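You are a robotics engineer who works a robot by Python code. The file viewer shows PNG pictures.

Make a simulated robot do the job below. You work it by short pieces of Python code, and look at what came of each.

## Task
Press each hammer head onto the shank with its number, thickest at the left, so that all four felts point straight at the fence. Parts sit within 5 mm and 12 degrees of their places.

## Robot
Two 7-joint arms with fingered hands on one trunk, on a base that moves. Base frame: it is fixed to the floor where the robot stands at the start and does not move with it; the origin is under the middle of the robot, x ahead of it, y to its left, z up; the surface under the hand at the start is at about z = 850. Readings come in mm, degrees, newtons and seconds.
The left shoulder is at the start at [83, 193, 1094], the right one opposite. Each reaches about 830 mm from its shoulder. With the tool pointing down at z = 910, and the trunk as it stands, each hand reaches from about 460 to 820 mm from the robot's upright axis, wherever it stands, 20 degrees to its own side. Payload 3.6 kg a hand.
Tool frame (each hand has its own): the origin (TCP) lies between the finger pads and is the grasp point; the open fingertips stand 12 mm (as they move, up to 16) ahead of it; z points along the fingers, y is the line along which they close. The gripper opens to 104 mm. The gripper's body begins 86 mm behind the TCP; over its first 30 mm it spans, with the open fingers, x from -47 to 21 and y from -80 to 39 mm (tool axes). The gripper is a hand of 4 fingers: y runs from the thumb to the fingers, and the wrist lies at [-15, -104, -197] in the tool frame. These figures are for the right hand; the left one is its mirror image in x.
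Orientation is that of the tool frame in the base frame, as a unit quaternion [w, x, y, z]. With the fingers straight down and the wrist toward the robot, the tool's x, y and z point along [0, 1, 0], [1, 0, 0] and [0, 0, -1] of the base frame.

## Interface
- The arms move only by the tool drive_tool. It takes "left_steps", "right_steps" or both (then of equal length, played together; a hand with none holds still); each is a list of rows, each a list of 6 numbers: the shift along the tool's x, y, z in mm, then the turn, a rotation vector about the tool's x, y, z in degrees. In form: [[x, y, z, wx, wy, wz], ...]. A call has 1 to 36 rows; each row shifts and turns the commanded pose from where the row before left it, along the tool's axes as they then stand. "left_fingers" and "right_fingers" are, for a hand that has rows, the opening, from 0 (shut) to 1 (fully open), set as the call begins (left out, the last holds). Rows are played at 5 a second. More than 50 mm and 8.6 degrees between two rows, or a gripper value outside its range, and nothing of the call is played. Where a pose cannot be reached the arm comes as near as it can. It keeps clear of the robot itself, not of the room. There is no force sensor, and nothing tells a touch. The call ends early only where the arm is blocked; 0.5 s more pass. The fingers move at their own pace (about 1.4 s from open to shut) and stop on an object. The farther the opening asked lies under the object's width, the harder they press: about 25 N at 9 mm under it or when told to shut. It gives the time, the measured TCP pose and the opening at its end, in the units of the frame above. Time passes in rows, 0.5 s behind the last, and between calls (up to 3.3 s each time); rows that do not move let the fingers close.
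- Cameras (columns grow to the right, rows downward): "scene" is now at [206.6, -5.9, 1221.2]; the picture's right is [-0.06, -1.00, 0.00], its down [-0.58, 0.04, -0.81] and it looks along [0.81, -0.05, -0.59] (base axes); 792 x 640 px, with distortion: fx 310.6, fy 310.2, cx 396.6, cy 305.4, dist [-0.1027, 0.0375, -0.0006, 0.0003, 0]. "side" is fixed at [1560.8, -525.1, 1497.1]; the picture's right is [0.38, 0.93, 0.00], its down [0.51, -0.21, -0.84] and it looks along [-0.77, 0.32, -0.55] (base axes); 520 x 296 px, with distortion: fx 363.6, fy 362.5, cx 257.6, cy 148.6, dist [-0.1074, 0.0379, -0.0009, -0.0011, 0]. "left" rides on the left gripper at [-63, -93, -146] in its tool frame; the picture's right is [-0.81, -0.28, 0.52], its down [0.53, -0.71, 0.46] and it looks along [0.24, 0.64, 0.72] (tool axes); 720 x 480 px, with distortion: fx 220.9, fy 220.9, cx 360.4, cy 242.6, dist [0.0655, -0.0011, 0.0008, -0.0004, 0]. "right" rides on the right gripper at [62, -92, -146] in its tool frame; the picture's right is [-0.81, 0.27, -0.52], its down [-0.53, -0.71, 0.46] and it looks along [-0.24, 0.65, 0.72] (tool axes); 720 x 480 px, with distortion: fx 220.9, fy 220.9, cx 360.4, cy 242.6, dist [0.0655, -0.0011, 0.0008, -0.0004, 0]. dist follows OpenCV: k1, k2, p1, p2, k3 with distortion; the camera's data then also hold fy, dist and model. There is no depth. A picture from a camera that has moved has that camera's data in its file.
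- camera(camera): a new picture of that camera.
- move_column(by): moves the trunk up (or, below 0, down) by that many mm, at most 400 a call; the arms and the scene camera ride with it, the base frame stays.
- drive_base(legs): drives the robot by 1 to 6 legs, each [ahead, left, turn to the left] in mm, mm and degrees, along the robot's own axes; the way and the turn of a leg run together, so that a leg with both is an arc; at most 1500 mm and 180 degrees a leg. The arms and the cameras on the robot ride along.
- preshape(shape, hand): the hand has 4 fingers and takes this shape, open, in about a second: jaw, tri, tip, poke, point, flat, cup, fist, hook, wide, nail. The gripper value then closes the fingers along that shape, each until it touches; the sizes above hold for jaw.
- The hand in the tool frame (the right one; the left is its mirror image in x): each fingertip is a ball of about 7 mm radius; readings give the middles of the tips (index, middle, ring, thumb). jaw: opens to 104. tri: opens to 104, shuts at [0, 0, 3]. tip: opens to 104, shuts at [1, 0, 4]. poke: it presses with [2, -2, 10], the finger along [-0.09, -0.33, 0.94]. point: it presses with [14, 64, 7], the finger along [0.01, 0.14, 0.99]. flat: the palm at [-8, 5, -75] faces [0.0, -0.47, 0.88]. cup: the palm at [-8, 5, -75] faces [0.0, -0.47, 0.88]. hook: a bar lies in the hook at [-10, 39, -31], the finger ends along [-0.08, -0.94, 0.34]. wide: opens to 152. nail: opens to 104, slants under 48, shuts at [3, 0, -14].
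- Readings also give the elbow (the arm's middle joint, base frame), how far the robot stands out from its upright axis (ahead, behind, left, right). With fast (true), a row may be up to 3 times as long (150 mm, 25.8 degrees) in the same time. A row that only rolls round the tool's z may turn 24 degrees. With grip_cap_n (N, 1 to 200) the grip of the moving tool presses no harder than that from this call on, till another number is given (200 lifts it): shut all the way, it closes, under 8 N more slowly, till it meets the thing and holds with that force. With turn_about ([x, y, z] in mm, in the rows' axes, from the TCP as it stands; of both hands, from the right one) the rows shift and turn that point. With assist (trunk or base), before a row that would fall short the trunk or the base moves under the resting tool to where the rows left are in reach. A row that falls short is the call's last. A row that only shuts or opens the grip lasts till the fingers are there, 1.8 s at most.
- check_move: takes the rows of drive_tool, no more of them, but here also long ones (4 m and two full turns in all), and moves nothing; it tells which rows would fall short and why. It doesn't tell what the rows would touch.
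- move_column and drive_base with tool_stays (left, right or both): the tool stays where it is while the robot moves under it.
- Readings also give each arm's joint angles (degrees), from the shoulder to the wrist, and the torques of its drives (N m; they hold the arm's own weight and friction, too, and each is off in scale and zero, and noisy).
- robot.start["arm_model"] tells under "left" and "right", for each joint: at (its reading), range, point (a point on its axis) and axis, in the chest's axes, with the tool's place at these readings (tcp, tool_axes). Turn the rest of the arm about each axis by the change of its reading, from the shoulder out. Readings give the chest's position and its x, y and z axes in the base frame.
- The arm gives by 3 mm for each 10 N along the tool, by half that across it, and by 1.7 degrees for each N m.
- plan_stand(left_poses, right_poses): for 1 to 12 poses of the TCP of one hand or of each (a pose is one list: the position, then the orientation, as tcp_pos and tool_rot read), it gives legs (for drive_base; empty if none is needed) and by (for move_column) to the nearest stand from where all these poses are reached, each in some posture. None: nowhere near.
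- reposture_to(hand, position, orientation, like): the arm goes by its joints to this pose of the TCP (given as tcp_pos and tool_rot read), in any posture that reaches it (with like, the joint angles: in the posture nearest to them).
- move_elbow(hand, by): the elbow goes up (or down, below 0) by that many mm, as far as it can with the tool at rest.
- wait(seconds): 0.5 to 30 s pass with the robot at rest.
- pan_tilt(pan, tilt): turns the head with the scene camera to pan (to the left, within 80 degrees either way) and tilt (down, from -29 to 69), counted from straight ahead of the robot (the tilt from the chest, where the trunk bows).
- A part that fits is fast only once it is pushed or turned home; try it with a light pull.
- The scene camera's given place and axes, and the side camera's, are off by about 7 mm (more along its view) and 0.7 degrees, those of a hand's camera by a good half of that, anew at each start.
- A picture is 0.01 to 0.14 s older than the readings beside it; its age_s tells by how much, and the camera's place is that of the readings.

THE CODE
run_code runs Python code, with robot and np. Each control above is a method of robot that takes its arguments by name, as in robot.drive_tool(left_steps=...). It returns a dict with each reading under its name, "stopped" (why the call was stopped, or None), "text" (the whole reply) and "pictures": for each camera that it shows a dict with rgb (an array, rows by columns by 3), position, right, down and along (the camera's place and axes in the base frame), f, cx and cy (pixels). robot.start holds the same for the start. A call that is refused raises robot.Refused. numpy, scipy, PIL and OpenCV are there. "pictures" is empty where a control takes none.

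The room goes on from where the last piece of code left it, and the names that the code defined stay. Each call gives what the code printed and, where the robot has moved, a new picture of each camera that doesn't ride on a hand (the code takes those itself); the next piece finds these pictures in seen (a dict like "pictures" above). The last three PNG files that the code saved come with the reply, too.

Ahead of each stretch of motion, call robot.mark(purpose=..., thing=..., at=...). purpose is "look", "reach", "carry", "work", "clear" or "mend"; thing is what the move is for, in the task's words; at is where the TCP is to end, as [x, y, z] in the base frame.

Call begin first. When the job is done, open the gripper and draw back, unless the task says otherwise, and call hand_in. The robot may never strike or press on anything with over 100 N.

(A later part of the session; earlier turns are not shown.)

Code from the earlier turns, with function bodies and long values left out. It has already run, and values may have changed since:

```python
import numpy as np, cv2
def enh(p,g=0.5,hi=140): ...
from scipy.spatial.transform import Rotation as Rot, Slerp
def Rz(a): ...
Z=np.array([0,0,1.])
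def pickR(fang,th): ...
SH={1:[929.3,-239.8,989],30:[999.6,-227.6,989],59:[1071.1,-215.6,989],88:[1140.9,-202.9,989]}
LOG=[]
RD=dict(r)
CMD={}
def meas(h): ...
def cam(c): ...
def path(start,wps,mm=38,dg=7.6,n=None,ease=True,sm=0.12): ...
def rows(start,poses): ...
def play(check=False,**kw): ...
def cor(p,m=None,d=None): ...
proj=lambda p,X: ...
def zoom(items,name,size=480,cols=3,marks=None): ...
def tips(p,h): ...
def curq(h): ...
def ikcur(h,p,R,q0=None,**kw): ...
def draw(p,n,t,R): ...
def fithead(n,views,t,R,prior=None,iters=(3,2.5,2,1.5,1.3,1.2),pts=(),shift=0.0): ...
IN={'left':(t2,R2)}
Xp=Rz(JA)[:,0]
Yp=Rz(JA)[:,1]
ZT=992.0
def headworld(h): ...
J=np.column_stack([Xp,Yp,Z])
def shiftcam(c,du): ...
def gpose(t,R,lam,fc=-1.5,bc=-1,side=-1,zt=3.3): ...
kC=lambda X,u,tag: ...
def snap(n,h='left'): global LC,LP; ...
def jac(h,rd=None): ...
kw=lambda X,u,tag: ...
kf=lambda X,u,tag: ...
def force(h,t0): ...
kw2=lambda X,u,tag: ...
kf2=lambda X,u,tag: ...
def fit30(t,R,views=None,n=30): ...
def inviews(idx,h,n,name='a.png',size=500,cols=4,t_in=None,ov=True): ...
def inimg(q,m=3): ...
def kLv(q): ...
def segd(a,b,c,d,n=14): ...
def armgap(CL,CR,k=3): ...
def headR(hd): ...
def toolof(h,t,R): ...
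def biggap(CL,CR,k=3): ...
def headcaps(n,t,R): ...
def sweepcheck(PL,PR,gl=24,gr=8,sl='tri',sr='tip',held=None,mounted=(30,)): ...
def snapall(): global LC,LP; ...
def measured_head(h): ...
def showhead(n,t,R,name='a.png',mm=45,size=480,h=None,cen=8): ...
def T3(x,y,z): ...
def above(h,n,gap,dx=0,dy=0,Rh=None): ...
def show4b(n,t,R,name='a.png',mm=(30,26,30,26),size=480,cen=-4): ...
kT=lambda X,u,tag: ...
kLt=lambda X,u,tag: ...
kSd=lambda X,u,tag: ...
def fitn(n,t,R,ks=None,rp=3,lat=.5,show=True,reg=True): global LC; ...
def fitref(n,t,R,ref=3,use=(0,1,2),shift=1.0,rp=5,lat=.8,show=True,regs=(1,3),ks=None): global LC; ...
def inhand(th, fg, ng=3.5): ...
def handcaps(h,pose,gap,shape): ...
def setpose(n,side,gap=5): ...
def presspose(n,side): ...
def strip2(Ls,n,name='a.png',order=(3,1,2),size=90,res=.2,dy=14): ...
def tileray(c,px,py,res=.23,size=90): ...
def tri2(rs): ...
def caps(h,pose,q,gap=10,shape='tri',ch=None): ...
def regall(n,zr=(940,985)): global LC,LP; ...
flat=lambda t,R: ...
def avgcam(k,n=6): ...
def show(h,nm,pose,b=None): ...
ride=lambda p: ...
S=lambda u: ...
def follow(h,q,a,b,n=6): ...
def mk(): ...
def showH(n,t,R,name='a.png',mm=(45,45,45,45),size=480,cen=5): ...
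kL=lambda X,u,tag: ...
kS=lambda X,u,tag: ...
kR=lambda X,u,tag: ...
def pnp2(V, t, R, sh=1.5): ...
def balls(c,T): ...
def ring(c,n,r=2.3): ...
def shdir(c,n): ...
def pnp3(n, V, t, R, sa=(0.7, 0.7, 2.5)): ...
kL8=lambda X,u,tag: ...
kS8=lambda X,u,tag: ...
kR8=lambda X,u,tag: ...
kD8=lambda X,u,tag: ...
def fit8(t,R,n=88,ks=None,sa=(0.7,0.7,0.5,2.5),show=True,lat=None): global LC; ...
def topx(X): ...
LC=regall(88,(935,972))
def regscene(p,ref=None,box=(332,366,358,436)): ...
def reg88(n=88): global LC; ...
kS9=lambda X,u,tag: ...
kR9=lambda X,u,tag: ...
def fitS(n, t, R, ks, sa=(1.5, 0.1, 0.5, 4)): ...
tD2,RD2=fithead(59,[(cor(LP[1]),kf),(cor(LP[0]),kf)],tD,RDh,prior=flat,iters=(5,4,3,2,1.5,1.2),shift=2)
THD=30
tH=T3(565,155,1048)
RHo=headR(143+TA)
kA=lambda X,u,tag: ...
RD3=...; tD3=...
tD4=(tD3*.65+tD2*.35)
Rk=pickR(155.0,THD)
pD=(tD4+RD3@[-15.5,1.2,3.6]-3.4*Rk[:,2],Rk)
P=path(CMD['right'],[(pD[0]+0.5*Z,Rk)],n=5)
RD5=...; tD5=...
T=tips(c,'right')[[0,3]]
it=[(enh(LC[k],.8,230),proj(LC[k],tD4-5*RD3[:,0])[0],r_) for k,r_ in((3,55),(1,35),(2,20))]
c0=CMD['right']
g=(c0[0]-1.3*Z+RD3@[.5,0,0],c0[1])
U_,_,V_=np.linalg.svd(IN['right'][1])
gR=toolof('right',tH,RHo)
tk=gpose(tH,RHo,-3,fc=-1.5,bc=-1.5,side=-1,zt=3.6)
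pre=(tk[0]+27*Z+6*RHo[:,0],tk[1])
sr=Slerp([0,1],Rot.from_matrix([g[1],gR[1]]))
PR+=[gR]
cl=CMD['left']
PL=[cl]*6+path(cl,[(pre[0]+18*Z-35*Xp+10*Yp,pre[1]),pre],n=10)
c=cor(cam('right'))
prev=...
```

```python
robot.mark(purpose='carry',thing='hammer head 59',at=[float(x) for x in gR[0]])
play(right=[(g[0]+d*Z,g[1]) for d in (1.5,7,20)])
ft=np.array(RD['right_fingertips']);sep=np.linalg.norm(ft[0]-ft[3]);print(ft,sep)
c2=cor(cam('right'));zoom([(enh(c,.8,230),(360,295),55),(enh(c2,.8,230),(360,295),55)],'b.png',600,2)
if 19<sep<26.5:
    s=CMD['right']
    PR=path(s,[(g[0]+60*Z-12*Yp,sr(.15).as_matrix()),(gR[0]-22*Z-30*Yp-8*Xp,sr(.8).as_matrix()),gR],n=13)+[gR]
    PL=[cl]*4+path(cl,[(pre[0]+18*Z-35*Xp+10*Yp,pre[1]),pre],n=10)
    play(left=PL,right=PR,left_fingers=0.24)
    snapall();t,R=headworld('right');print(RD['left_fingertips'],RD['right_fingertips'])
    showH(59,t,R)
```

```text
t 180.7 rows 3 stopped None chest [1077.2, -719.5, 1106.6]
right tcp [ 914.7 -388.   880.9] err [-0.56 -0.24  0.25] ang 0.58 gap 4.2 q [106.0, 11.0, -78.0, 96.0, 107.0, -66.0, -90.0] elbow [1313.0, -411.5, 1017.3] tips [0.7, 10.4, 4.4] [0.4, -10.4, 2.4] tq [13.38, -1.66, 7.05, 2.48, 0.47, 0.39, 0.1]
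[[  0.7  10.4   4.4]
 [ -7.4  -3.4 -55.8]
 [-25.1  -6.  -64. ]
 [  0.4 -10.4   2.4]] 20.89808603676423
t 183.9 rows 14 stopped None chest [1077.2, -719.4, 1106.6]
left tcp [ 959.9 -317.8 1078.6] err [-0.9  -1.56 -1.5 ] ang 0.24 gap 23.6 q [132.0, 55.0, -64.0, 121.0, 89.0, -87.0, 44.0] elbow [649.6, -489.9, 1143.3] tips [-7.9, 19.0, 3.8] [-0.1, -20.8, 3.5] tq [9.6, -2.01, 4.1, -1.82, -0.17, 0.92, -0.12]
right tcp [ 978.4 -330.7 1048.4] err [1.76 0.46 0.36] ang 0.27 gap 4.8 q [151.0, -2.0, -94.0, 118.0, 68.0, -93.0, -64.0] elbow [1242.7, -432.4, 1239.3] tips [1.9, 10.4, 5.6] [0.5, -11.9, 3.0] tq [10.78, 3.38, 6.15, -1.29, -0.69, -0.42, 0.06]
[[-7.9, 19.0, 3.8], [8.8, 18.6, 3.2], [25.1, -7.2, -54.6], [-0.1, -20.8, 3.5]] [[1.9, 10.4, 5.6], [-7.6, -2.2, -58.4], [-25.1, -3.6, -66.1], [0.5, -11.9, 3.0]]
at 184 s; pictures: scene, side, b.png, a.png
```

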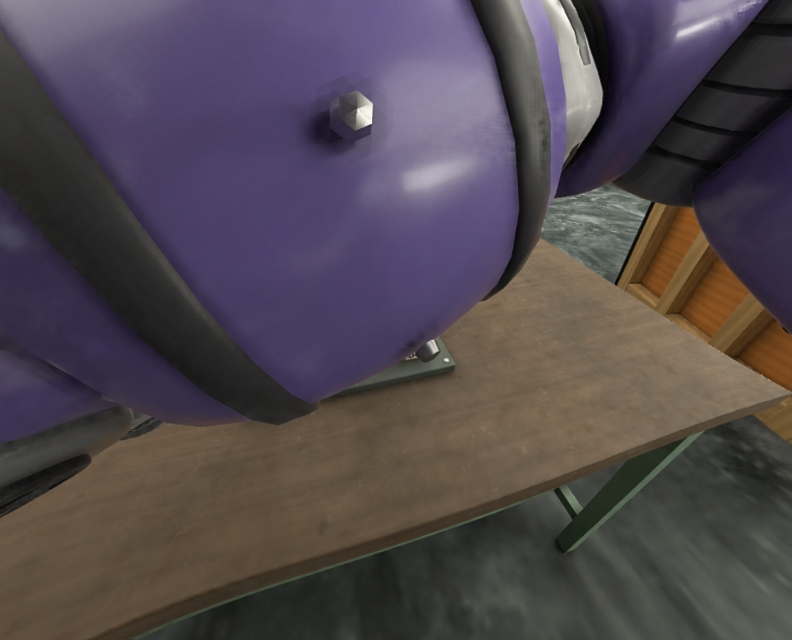

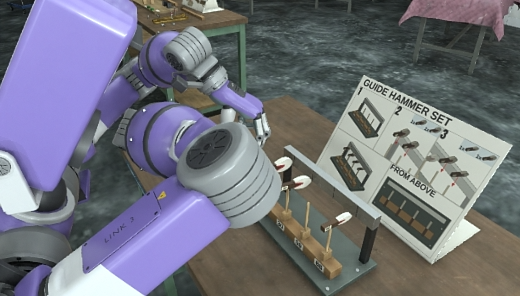

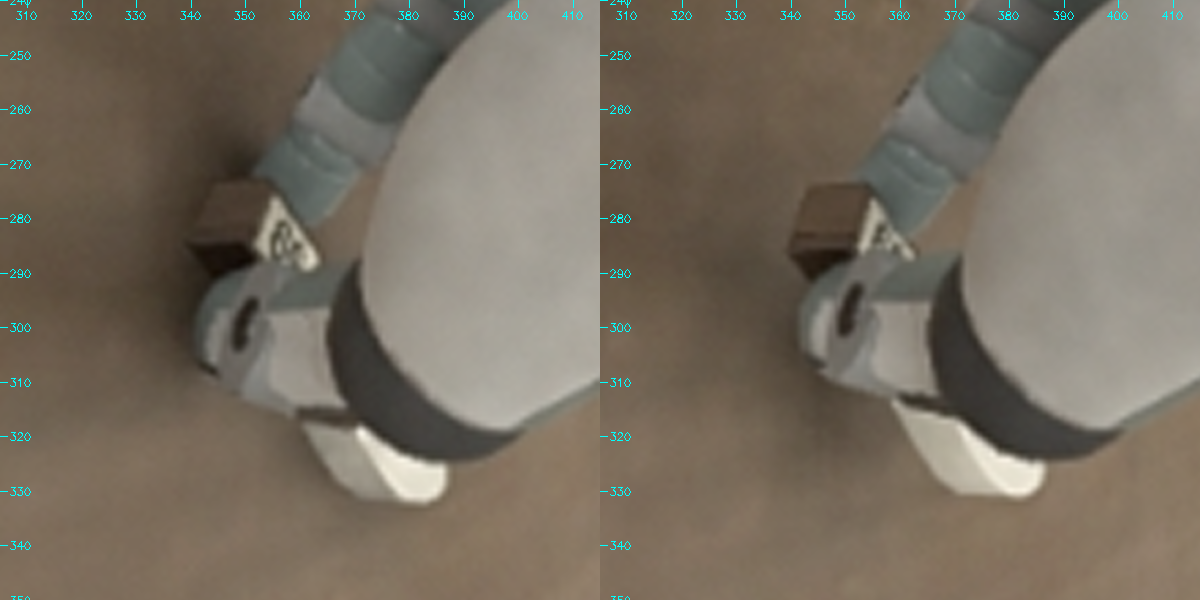

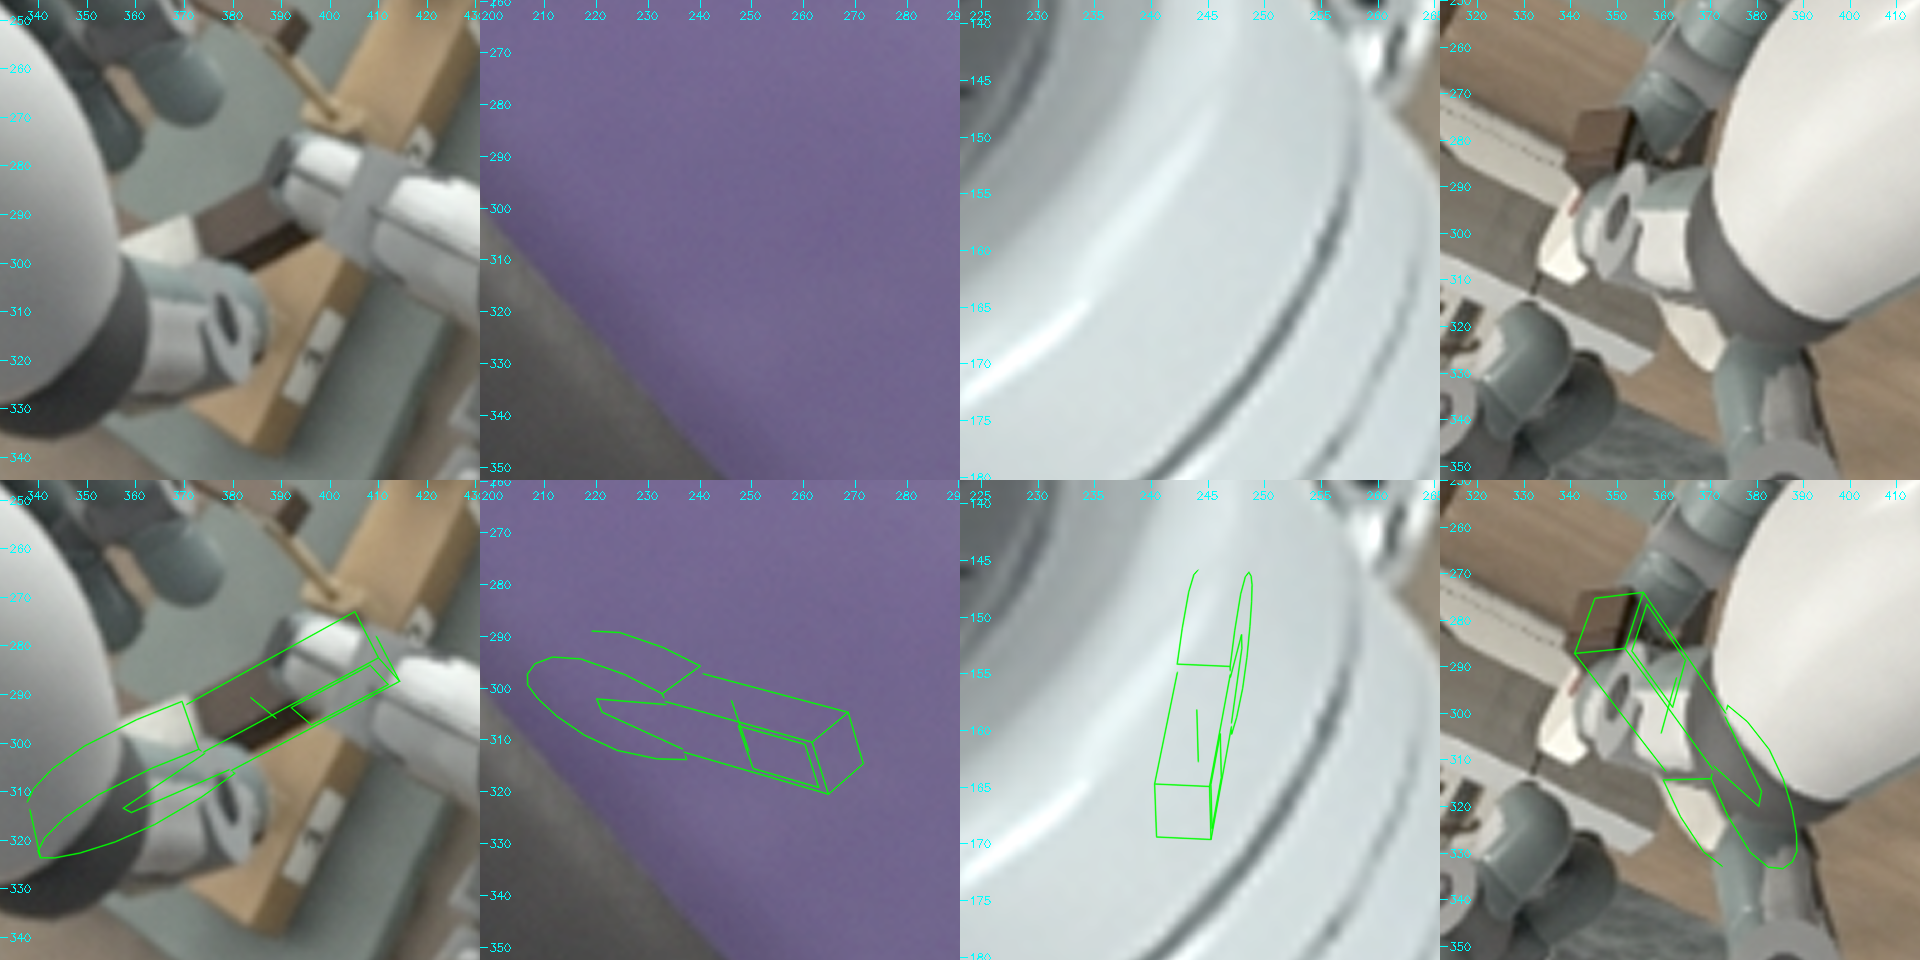

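```python
TL=tips(LP[0],'left');TR=tips(LP[3],'right');T=np.vstack([TL[[0,1,3]],TR[[0,3]]])
it=[(enh(LC[0],.7,225),(380,293),36),(enh(LC[3],.7,225),(357,303),40),(enh(c2,.7,225),(360,303),40)]
zoom(it+[(a,b,c_,balls(a,T)) for a,b,c_ in it[:2]],'a.png',660,3)
```

```text
at 184 s; pictures: a.png
```

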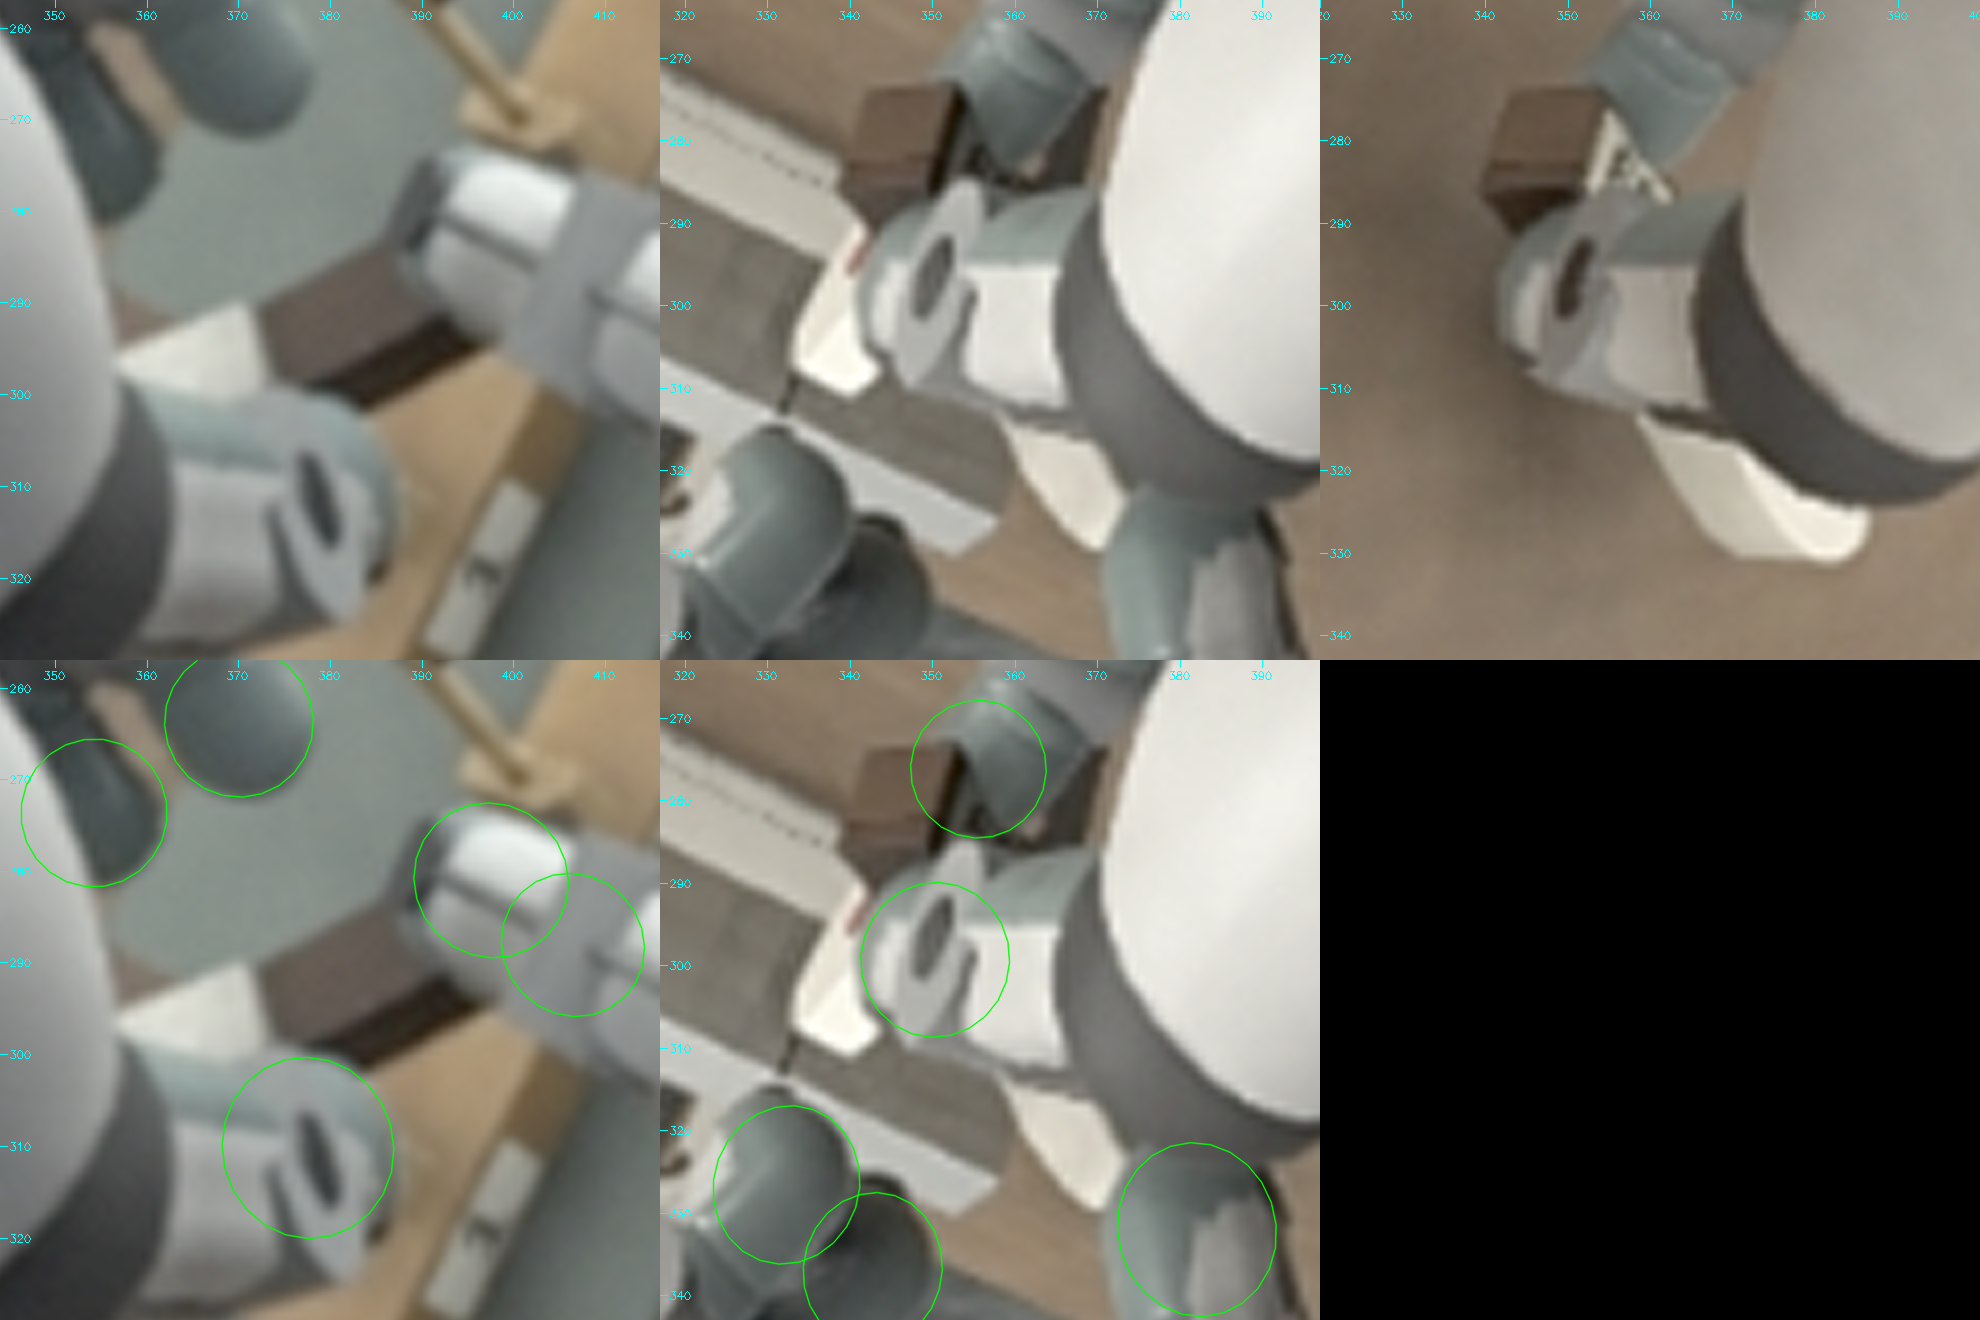

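```python
cR=shiftcam(LC[3],np.array([-1,-2.]));cR2=dict(cR);cR2['rgb']=c2['rgb'];cL=shiftcam(LC[0],np.array([-.5,0.]))
t,R=headworld('right')
vR=[((-24,6,-5),(342.3,273.7)),((-24,6,5),(354,273.5)),((-24,-6,-5),(339.2,286.3)),((-24,-6,5),(350.5,286.0)),((12,-7.8,-5),(358.3,313.3))]
vL=[((12,-7.8,-5),(370.7,290.1)),((12,-7.8,5),(373.2,299.5)),((0,6,5),(392,298.2))][:2]
tt,RR,sh=pnp2([(cR,vR),(cL,vL)],t,R,sh=.8)
kL5=lambda X,u,tag:(tag in('wood','woodfar') and -6<X[0]<10) or (tag in('felt','feltfar') and X[2]<0.1 and X[0]<22 and X[1]<0)
kR5=lambda X,u,tag:(tag in('wood','woodfar') and X[0]<-20) or (tag in('felt','feltfar') and X[0]>14 and X[1]<0 and u[1]>314 and u[0]<386) or (tag=='label' and u[1]<286)
tt,RR=fithead(59,[(cR2,kR5),(cL,kL5)],tt,RR,shift=1.0,iters=(2.5,2,1.5,1.2))
print((tt-t).round(1),np.degrees(Rot.from_matrix(R.T@RR).as_rotvec()).round(1))
print('right tips',((TR-tt)@RR).round(1)[[0,3]],'left tips',((TL-tt)@RR).round(1))
it=[(enh(cL,.7,225),(380,293),36),(enh(cR2,.7,225),(360,303),40)]
zoom(it+[(a,b,c_,draw(a,59,tt,RR)) for a,b,c_ in it],'a.png',660,2)
```

```text
rms 0.74 sd [0.69 1.26 0.9  1.96 1.57 1.08] shifts [-0.1 -0.4]
 fit n [64, 43] rms 0.39 sd [0.59 1.06 0.75 0.89 0.61 0.32] shift [ 0.    0.    0.93 -0.75]
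[ 1.  -0.9  1.5] [-0.8  1.3  1.9]
right tips [[-15.   12.4  -0.5]
 [-15.  -10.1   0.6]] left tips [[ -2.3 -25.4 -18. ]
 [ 14.4 -25.8 -17.2]
 [ 31.  -83.6   8.3]
 [  4.5 -26.1  22. ]]
at 184 s; pictures: a.png
```

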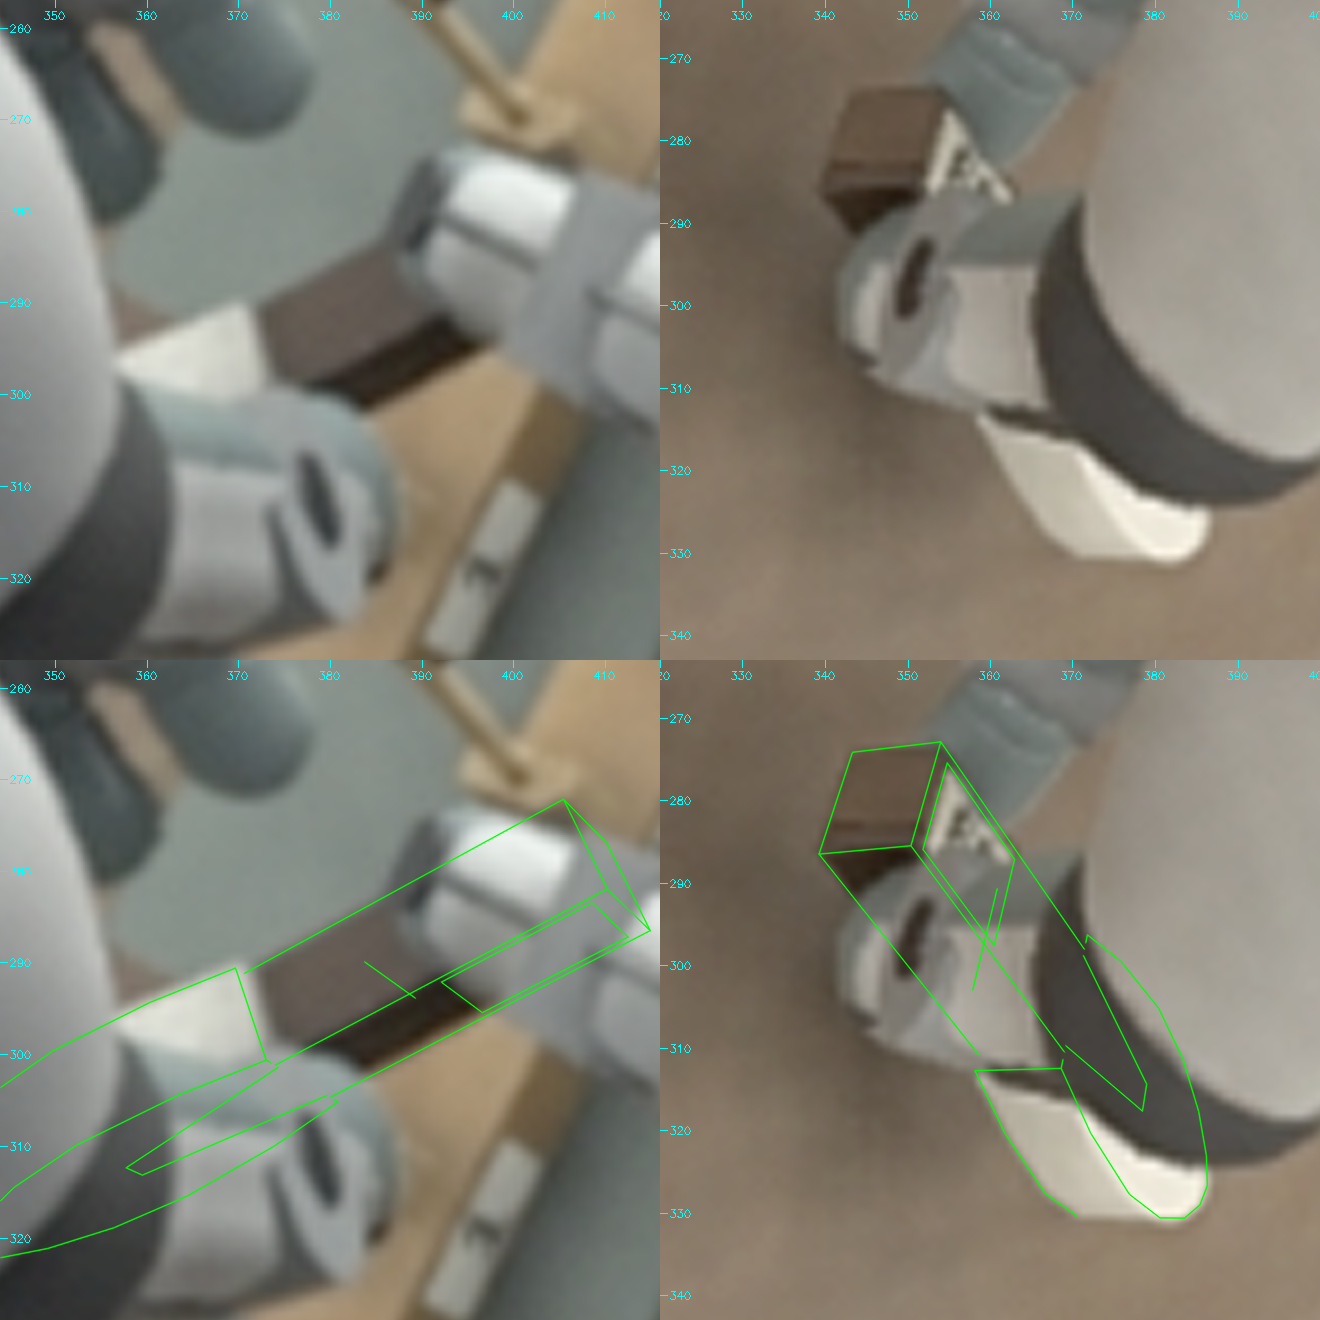

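```python
mid=TR[[0,3]].mean(0)
tt,RR=fithead(59,[(cR2,kR5),(cL,kL5)],tt,RR,shift=1.0,iters=(2,1.5,1.2),prior=lambda t_,R_:((R_.T@(mid-t_))-[-15.5,0,2.8])/[2,.6,1.0])
print((tt-t).round(1),np.degrees(Rot.from_matrix(R.T@RR).as_rotvec()).round(1))
print('right tips',((TR-tt)@RR).round(1)[[0,3]],'left tips',((TL-tt)@RR).round(1))
tk=gpose(tt,RR,-3,fc=-1.3,bc=-1.8,side=-1,zt=3.6)
G=handcaps('right',meas('right'),9,'tip');print(armgap(G,handcaps('left',tk,6,'tri'),2),armgap(G,handcaps('left',tk,25,'tri'),1))
err=meas('left')[0]-CMD['left'][0]
tk=(tk[0]-1.0*RR[:,2]-.6*err,tk[1])
P=path(CMD['left'],[(tk[0]-12*RR[:,1]+2*RR[:,0],tk[1]),tk],n=4)
robot.mark(purpose='reach',thing='hammer head 59',at=[float(x) for x in tk[0]])
play(left=P)
snapall();TL=tips(LP[0],'left');TR=tips(LP[3],'right');T=np.vstack([TL[[0,1,3]],TR[[0,3]]])
print('right tips',((TR-tt)@RR).round(1)[[0,3]],'left tips',((TL-tt)@RR).round(1))
it=[(enh(LC[0],.7,225),(378,290),40),(enh(LC[3],.7,225),(357,303),40)]
zoom(it+[(a,b,c_,balls(a,T)+draw(a,59,tt,RR)) for a,b,c_ in it],'a.png',660,2)
```

```text
fit n [64, 42] rms 0.45 sd [0.34 0.57 0.4  0.89 0.5  0.3 ] shift [ 0.    0.    1.97 -0.79]
[0.3 0.5 0.5] [-0.2  1.1  1.4]
right tips [[-16.5  11.3   0.3]
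 [-16.2 -11.2   1.7]] left tips [[ -3.5 -26.6 -16.8]
 [ 13.2 -26.8 -16.1]
 [ 30.4 -84.2  10. ]
 [  3.5 -26.8  23.1]]
[(2, 'thumb', 'f0c'), (2, 'thumb', 'thumb')] [(8, 'thumb', 'thumb')]
t 185.0 rows 4 stopped None chest [1077.2, -719.5, 1106.5]
left tcp [ 965.7 -316.6 1053.9] err [-1.46 -0.12 -0.9 ] ang 0.33 gap 23.6 q [128.0, 56.0, -64.0, 124.0, 87.0, -84.0, 45.0] elbow [644.1, -493.7, 1130.8] tips [-7.9, 19.0, 3.8] [-0.1, -20.8, 3.5] tq [9.35, -1.22, 3.93, -1.65, -0.26, 0.95, -0.07]
right tips [[-16.5  11.1   0.5]
 [-16.3 -11.4   1.9]] left tips [[ -7.9  -2.1 -20.3]
 [  8.8  -1.9 -19.9]
 [ 27.8 -58.7   6.1]
 [ -0.2  -1.9  19.5]]
at 185 s; pictures: scene, side, a.png
```

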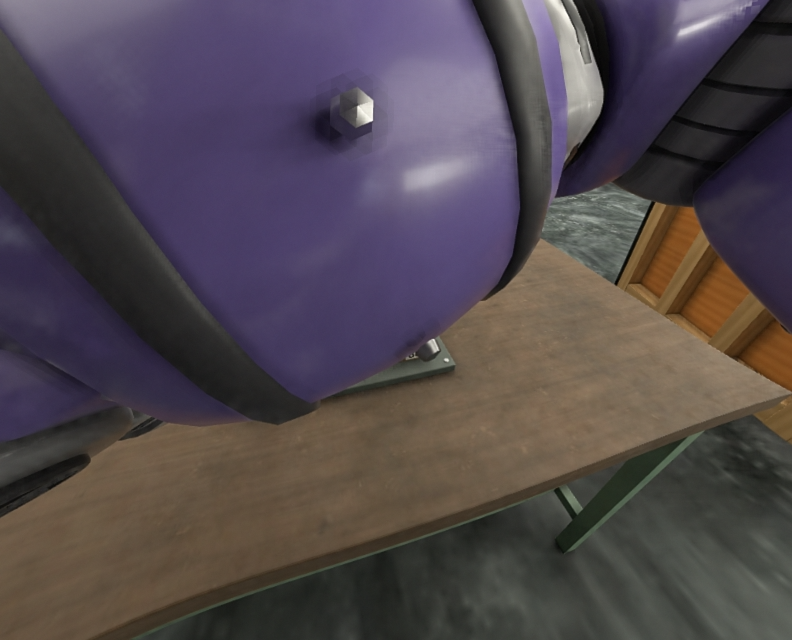

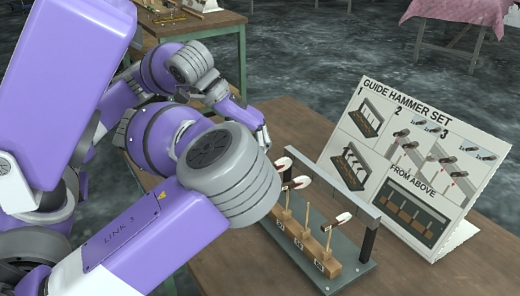

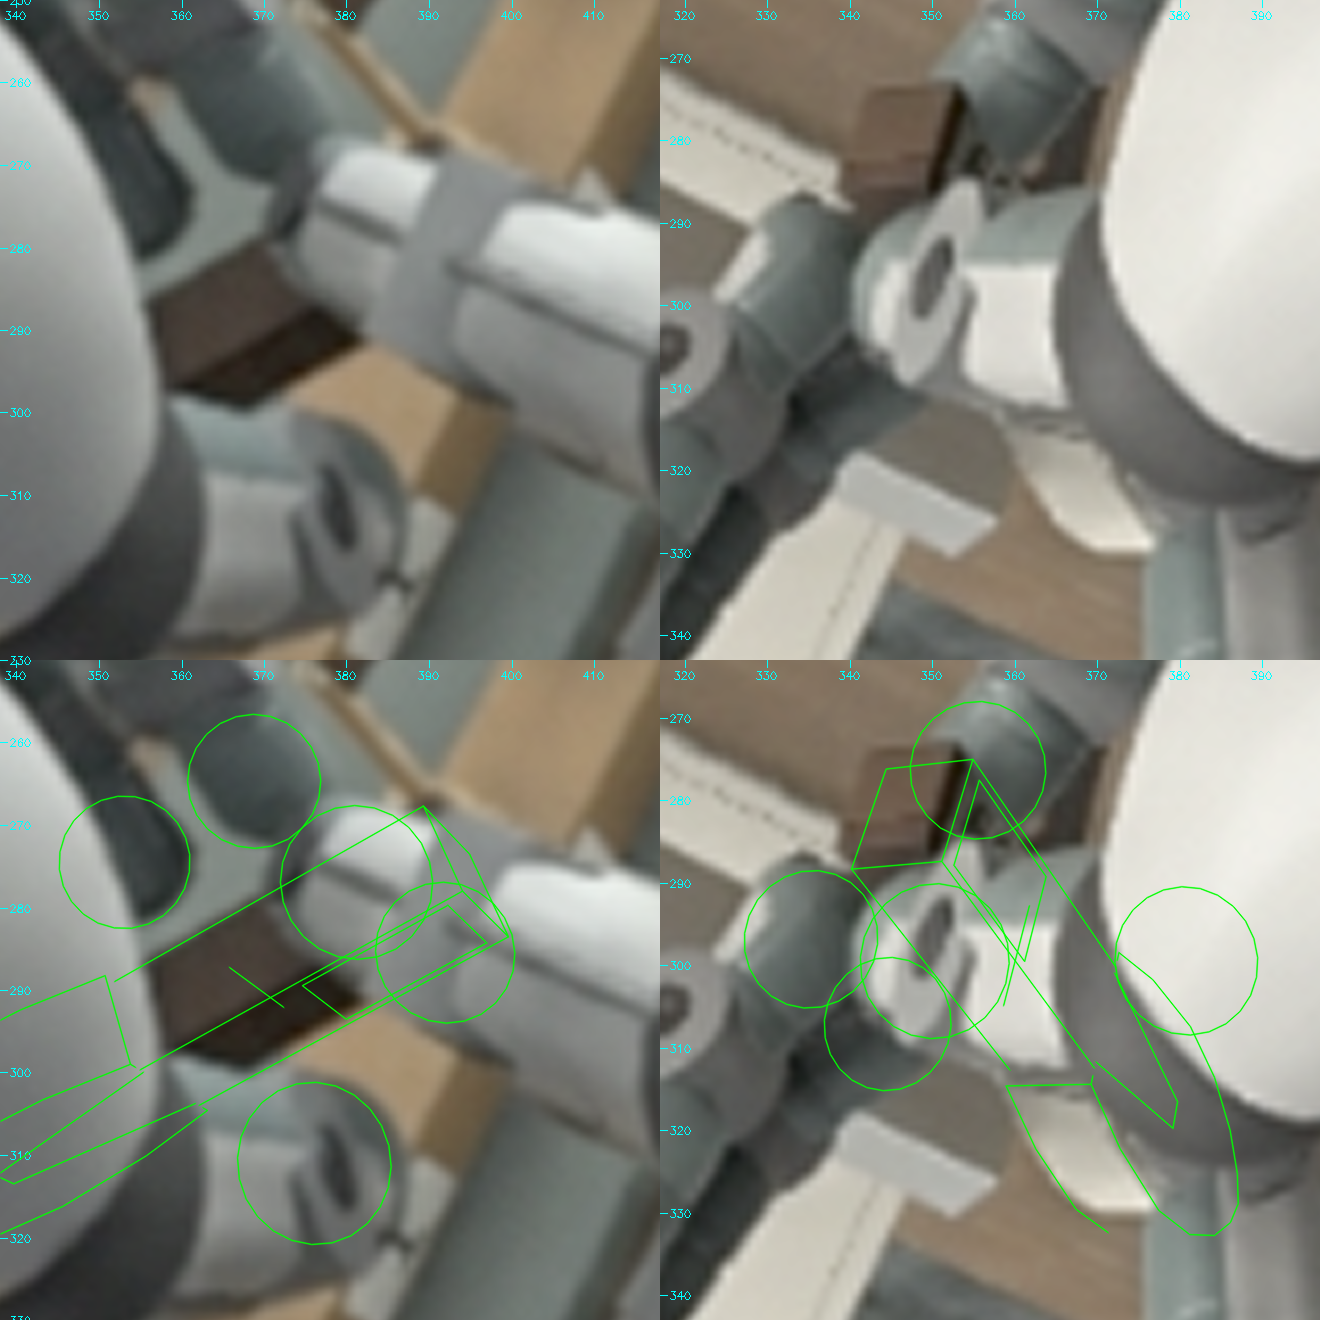

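```python
g=(CMD['left'][0]+.3*RR[:,1],CMD['left'][1])
play(left=[g,g,g],left_fingers=0.0,grip_cap_n=12)
print(RD['left_fingertips'],RD['right_fingertips'])
snapall();TL=tips(LP[0],'left');TR=tips(LP[3],'right');T=np.vstack([TL[[0,1,3]],TR[[0,3]]])
print('right tips',((TR-tt)@RR).round(1)[[0,3]],'left tips',((TL-tt)@RR).round(1))
it=[(enh(LC[0],.7,225),(378,290),40),(enh(LC[3],.7,225),(357,303),40)]
zoom(it,'a.png',660,2)
p,Rt=meas('left');IN['left']=(Rt.T@(tt-p)+np.array([0,-1.,0]),Rt.T@RR);print(IN['left'])
cl,cr=CMD['left'],CMD['right']
S59=np.r_[SH[59][:2],ZT];sc=cor(LP[1])['position'];sd_=cor(LP[2])['position'];print(sc,sd_)
def losgap(C,a,b): return min((round(segd(v[0],v[1],a,b)-v[2]),k) for k,v in C.items())
hv=above('left',59,13);ql,_,_,_=ikcur('left',*hv,np.array([119,26,-63,81,99,-82,-22.]))
CLh=caps('left',hv,ql,6,'tri');print('left los',losgap({k:v for k,v in CLh.items() if k in('upper','fore','wrist','neck')},sc,S59))
for pos,zz,dh in [((800,90),1035,0),((860,110),1035,20),((900,130),1030,35),((900,160),1000,50),((860,80),980,25),((930,100),1020,35)]:
    vw=(T3(*pos,zz),Rz(dh)@cr[1]);q,m=follow('right',curq('right'),cr,vw,8);C=caps('right',vw,q,19,'tip')
    cp=vw[0]+vw[1]@[62,-92,-146];d=vw[1].T@(S59-cp);al=d@[-.24,.65,.72]
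    print(pos,zz,dh,'m',round(m),q.round(0),'scene',losgap(C,sc,S59),'side',losgap(C,sd_,S59),'px',round(360+221*(d@[-.81,.27,-.52])/al),round(242+221*(d@[-.53,-.71,.46])/al),round(np.linalg.norm(d)),((cp-S59)@J).round(0))
```

```text
t 186.9 rows 3 stopped None chest [1077.2, -719.5, 1106.5]
left tcp [ 965.7 -316.6 1054. ] err [-1.47 -0.12 -0.5 ] ang 0.33 gap 4.3 q [128.0, 56.0, -64.0, 123.0, 87.0, -84.0, 45.0] elbow [644.1, -493.7, 1130.8] tips [-7.9, 9.7, 4.2] [-0.4, -10.1, 3.2] tq [9.6, -1.99, 3.73, -1.59, -0.19, 0.78, -0.1]
[[-7.9, 9.7, 4.2], [8.6, 10.9, 4.2], [25.6, -6.0, -64.6], [-0.4, -10.1, 3.2]] [[1.9, 10.4, 5.6], [-7.6, -2.2, -58.4], [-25.1, -3.6, -66.1], [1.4, -11.0, 3.3]]
right tips [[-16.6  11.1   0.6]
 [-17.  -10.4   1.3]] left tips [[ -8.   -1.7 -11. ]
 [  8.5  -0.9 -12.2]
 [ 28.8 -68.8   5. ]
 [ -0.5  -2.3   8.8]]
(array([ 0.19, -2.32,  5.51]), array([[ 1.  ,  0.05,  0.  ],
       [ 0.  , -0.  , -1.  ],
       [-0.05,  1.  , -0.  ]]))
[1088.73 -573.92 1224.36] [1557.88 -524.56 1493.24]
left los (116, 'neck')
(800, 90) 1035 0 m -1 [143.  33. -91. 143.  62. -97. -73.] scene (11, 'wrist') side (57, 'fore') px 387 335 353 [ 149. -284.  147.]
(860, 110) 1035 20 m -1 [138.  35. -87. 143.  58. -90. -86.] scene (16, 'wrist') side (69, 'fore') px 382 343 380 [ 256. -240.  147.]
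(900, 130) 1030 35 m -1 [ 132.   45.  -83.  143.   58.  -82. -102.] scene (58, 'wrist') side (83, 'fore') px 371 350 403 [ 324. -192.  142.]
(900, 160) 1000 50 m -1 [ 112.   76.  -71.  125.   93.  -49. -171.] scene (203, 'thumb') side (86, 'wrist') px 348 362 384 [ 344. -128.  112.]
(860, 80) 980 25 m -1 [135.  37. -90. 143.  53. -89. -85.] scene (29, 'wrist') side (77, 'fore') px 348 378 384 [ 266. -262.   92.]
(930, 100) 1020 35 m -1 [137.  35. -87. 143.  57. -88. -88.] scene (17, 'wrist') side (70, 'fore') px 362 363 439 [ 354. -222.  132.]
at 187 s; pictures: scene, side, a.png
```

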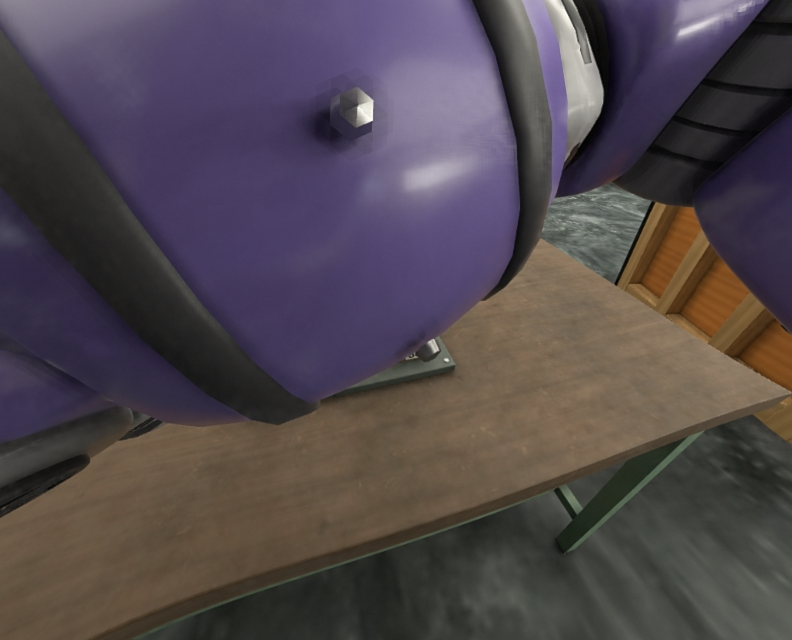

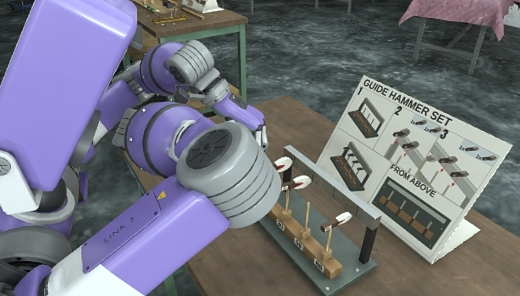

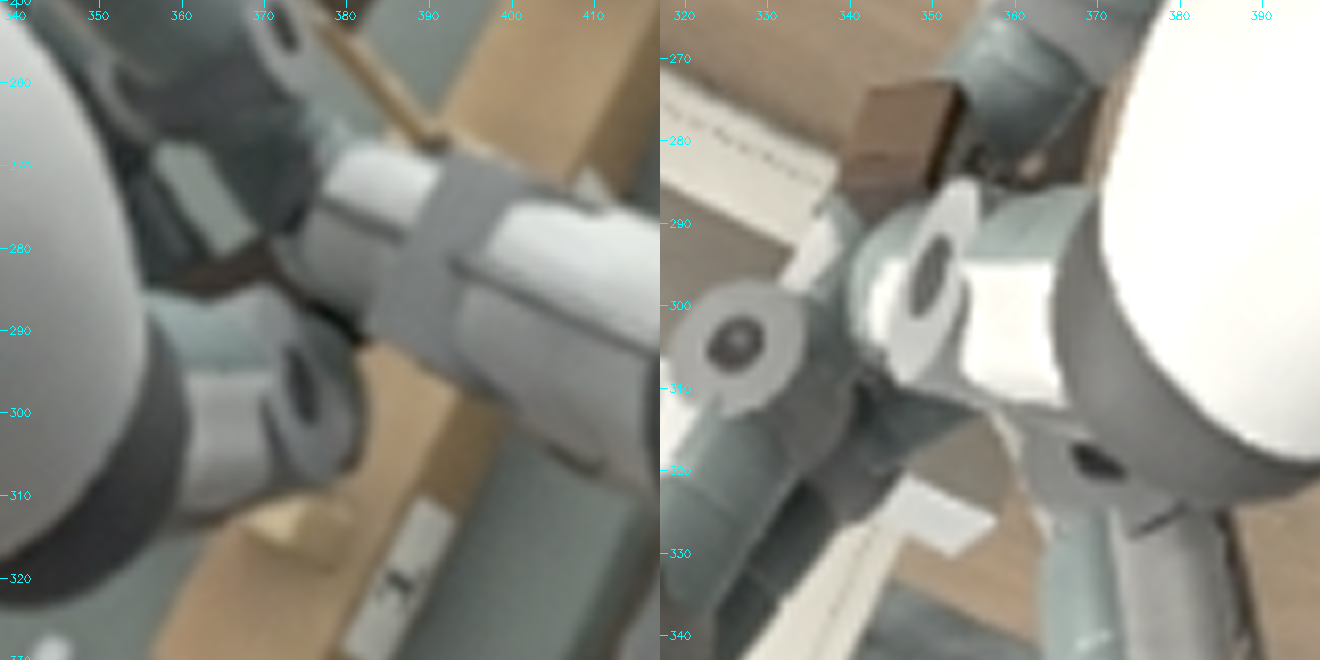

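```python
w1=(cr[0]-26*cr[1][:,2],cr[1])
for pos,zz,dh,pt in [((830,130),1030,0,35),((860,150),1020,0,35),((860,150),1020,20,35),((880,140),1000,20,45),((850,120),990,10,45),((900,160),1020,30,30),((860,120),1000,30,55)]:
    Rv=Rz(dh)@cr[1]@Rot.from_rotvec(np.radians([-pt,0,0])).as_matrix()
    vw=(T3(*pos,zz),Rv);q,m=follow('right',curq('right'),w1,vw,8);C=caps('right',vw,q,19,'tip')
    cp=vw[0]+vw[1]@[62,-92,-146];d=vw[1].T@(S59-cp);al=d@[-.24,.65,.72]
    print(pos,zz,dh,pt,'z',Rv[:,2].round(2),'m',round(m),q.round(0),'scene',losgap(C,sc,S59),'side',losgap(C,sd_,S59),'px',round(360+221*(d@[-.81,.27,-.52])/al),round(242+221*(d@[-.53,-.71,.46])/al),round(np.linalg.norm(d)),((cp-S59)@J).round(0))
```

```text
(830, 130) 1030 0 35 z [-0.05  0.77 -0.64] m 16 [ 139.   46.  -82.  118.   97.  -97. -113.] scene (109, 'palmB') side (-6, 'fore') px 416 384 320 [ 189. -160.  202.]
(860, 150) 1020 0 35 z [-0.05  0.77 -0.64] m 16 [ 137.   48.  -82.  114.   94.  -96. -119.] scene (135, 'palmB') side (-16, 'neck') px 449 386 324 [ 219. -140.  192.]
(860, 150) 1020 20 35 z [-0.31  0.71 -0.64] m 14 [ 134.   52.  -78.  114.   96.  -95. -143.] scene (158, 'c1b') side (-22, 'wrist') px 400 411 327 [ 237. -118.  192.]
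(880, 140) 1000 20 45 z [-0.26  0.59 -0.76] m 14 [ 135.   51.  -83.  108.  100. -101. -147.] scene (177, 'c1b') side (-8, 'neck') px 417 468 323 [250. -99. 179.]
(850, 120) 990 10 45 z [-0.15  0.63 -0.76] m 15 [ 136.   49.  -84.  114.  101.  -99. -129.] scene (139, 'palmB') side (-17, 'wrist') px 420 466 305 [ 218. -130.  169.]
(900, 160) 1020 30 30 z [-0.45  0.69 -0.57] m 9 [ 128.   60.  -73.  111.   95.  -92. -163.] scene (201, 'thumb') side (-7, 'wrist') px 396 421 360 [ 288. -108.  187.]
(860, 120) 1000 30 55 z [-0.28  0.42 -0.86] m 8 [ 138.   46.  -87.  105.  107. -107. -154.] scene (162, 'c1b') side (-29, 'fore') px 364 526 295 [219. -80. 181.]
at 187 s; pictures: none, as the robot has not moved
```

```python
for pos,zz,dh,pt in [((880,180),980,-20,10),((900,190),970,-20,10),((900,190),960,-10,15),((920,200),970,-10,10),((860,170),960,-20,15)]:
    Rv=Rz(dh)@cr[1]@Rot.from_rotvec(np.radians([-pt,0,0])).as_matrix()
    vw=(T3(*pos,zz),Rv);via=(T3(740,115,1030),Rz(-22)@cr[1]@Rot.from_rotvec(np.radians([-18,0,0])).as_matrix())
    q1,m1=follow('right',curq('right'),w1,via,6);q,m=follow('right',q1,via,vw,6);C=caps('right',vw,q,19,'tip')
    print(pos,zz,dh,pt,'m',round(m1),round(m),q.round(0),'scene',losgap(C,sc,S59),'side',losgap(C,sd_,S59))
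Rv=Rz(-20)@cr[1]@Rot.from_rotvec(np.radians([-14,0,0])).as_matrix();vw=(T3(890,180,975),Rv)
PR=[cr,cr,(cr[0]-9*cr[1][:,2],cr[1]),w1]+path(w1,[via,vw],n=11)
sl=Slerp([0,1],Rot.from_matrix([cl[1],hv[1]]))
PL=[cl]*6+path(cl,[(hv[0]*.8+cl[0]*.2+16*Z,sl(.88).as_matrix()),hv],n=9)
print([round(np.linalg.norm(r_[:3])) for r_ in rows(cr,PR)],[round(np.linalg.norm(r_[3:]),1) for r_ in rows(cl,PL)])
sweepcheck(PL[1:],PR[1:],gl=6,gr=19,sl='tri',sr='tip',held=('left',59),mounted=(1,30,88))
play(left=PL,right=PR,check=True)
```

```text
(880, 180) 980 -20 10 m 17 17 [132.  46. -93. 126.  59. -92. -87.] scene (79, 'wrist') side (30, 'wrist')
(900, 190) 970 -20 10 m 17 17 [129.  49. -92. 123.  56. -90. -91.] scene (97, 'wrist') side (18, 'wrist')
(900, 190) 960 -10 15 m 17 17 [ 125.   53.  -87.  123.   62.  -84. -105.] scene (127, 'wrist') side (19, 'wrist')
(920, 200) 970 -10 10 m 17 16 [ 124.   56.  -86.  123.   56.  -82. -107.] scene (142, 'wrist') side (24, 'wrist')
(860, 170) 960 -20 15 m 17 17 [132.  44. -94. 125.  63. -92. -84.] scene (65, 'wrist') side (36, 'wrist')
[0, 0, 9, 17, 19, 34, 34, 34, 34, 33, 34, 34, 34, 34, 15] [np.float64(0.0), np.float64(0.0), np.float64(0.0), np.float64(0.0), np.float64(0.0), np.float64(0.0), np.float64(3.6), np.float64(6.6), np.float64(6.6), np.float64(6.6), np.float64(6.6), np.float64(6.6), np.float64(6.5), np.float64(6.0), np.float64(2.4)]
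L[ 967. -316. 1055.] R[ 977. -331. 1048.] e0/0 m20/18 arms [(1, 'thumb', 'thumb')] env [(61, 'f1c', '1wood')] [(69, 'f0c', '1wood')] head [(1, 'thumb', 'wood')] [(53, '1wood', 'feltD')]
L[ 967. -316. 1055.] R[ 977. -340. 1049.] e0/0 m20/17 arms [(3, 'thumb', 'thumb')] env [(61, 'f1c', '1wood')] [(77, 'f0c', '1wood')] head [(4, 'thumb', 'wood')] [(53, '1wood', 'feltD')]
L[ 967. -316. 1055.] R[ 978. -357. 1050.] e0/0 m20/16 arms [(14, 'thumb', 'thumb')] env [(61, 'f1c', '1wood')] [(91, 'f0c', '1wood')] head [(16, 'thumb', 'wood')] [(53, '1wood', 'feltD')]
L[ 967. -316. 1055.] R[ 997. -354. 1048.] e0/0 m20/17 arms [(26, 'thumb', 'thumb')] env [(61, 'f1c', '1wood')] [(95, 'f0c', '30wood')] head [(14, 'thumb', 'wood')] [(53, '1wood', 'feltD')]
L[ 967. -316. 1055.] R[1030. -347. 1044.] e0/0 m20/17 arms [(42, 'cam', 'wrist')] env [(61, 'f1c', '1wood')] [(89, 'f0c', '30wood')] head [(35, 'thumb', 'wood')] [(53, '1wood', 'feltD')]
L[ 974. -310. 1053.] R[1064. -341. 1040.] e0/0 m23/17 arms [(39, 'cam', 'wrist')] env [(59, 'f1c', '1wood')] [(94, 'f0c', '30wood')] head [(60, 'c1a', 'wood')] [(47, '1wood', 'feltD')]
L[ 988. -299. 1051.] R[1097. -335. 1036.] e0/0 m27/17 arms [(47, 'cam', 'wrist')] env [(58, 'f1c', '30wood')] [(109, 'f0c', '30wood')] head [(72, 'c1a', 'wood')] [(41, '1wood', 'feltD')]
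L[1001. -288. 1049.] R[1129. -326. 1031.] e0/0 m31/17 arms [(60, 'cam', 'wrist')] env [(47, 'f1c', '30wood')] [(93, 'f0c', '88wood')] head [(85, 'c1a', 'wood')] [(44, '1wood', 'feltD')]
L[1014. -276. 1047.] R[1159. -314. 1023.] e0/0 m35/17 arms [(78, 'cam', 'wrist')] env [(41, 'f1c', '30wood')] [(78, 'f0c', '88wood')] head [(97, 'c1a', 'wood')] [(37, '30wood', 'feltD')]
L[1028. -265. 1045.] R[1187. -297. 1013.] e0/0 m35/17 arms [(101, 'cam', 'wrist')] env [(41, 'f1c', '30wood')] [(68, 'f0c', '88wood')] head [(108, 'c1b', 'wood')] [(29, '30feltU', 'feltD')]
L[1041. -254. 1043.] R[1214. -279. 1002.] e0/0 m35/17 arms [(117, 'f0b', 'c1b')] env [(40, 'thumb', '30wood')] [(70, 'thumb', '88wood')] head [(119, 'palmB', 'wood')] [(26, '30feltU', 'feltD')]
L[1055. -241. 1038.] R[1241. -261.  991.] e0/0 m34/18 arms [(125, 'f0a', 'palmB')] env [(38, 'f1c', 's59')] [(74, 'c1a', '88wood')] head [(129, 'palmB', 'wood')] [(34, '30feltU', 'feltD')]
L[1072. -227. 1026.] R[1268. -243.  980.] e0/0 m33/19 arms [(128, 'f0a', 'palmB')] env [(23, 'f1c', 's59')] [(81, 'c1b', '88wood')] head [(138, 'palmB', 'wood')] [(21, 's59', 'feltD')]
L[1081. -219. 1017.] R[1280. -235.  975.] e0/0 m33/20 arms [(129, 'palmA', 'neck')] env [(15, 'thumb', 's59')] [(88, 'c1a', '88wood')] head [(141, 'palmB', 'wood')] [(12, 's59', 'wood')]
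every row is in reach
left fingertips at the last pose, as now bent (base frame): [[1092.0, -227.0, 1012.0], [1089.0, -210.0, 1011.0], [1069.0, -194.0, 1079.0], [1070.0, -222.0, 1013.0]]
right fingertips at the last pose, as now bent (base frame): [[1283.0, -234.0, 962.0], [1257.0, -286.0, 994.0], [1239.0, -287.0, 998.0], [1284.0, -230.0, 982.0]]
at 187 s; pictures: scene, side
```

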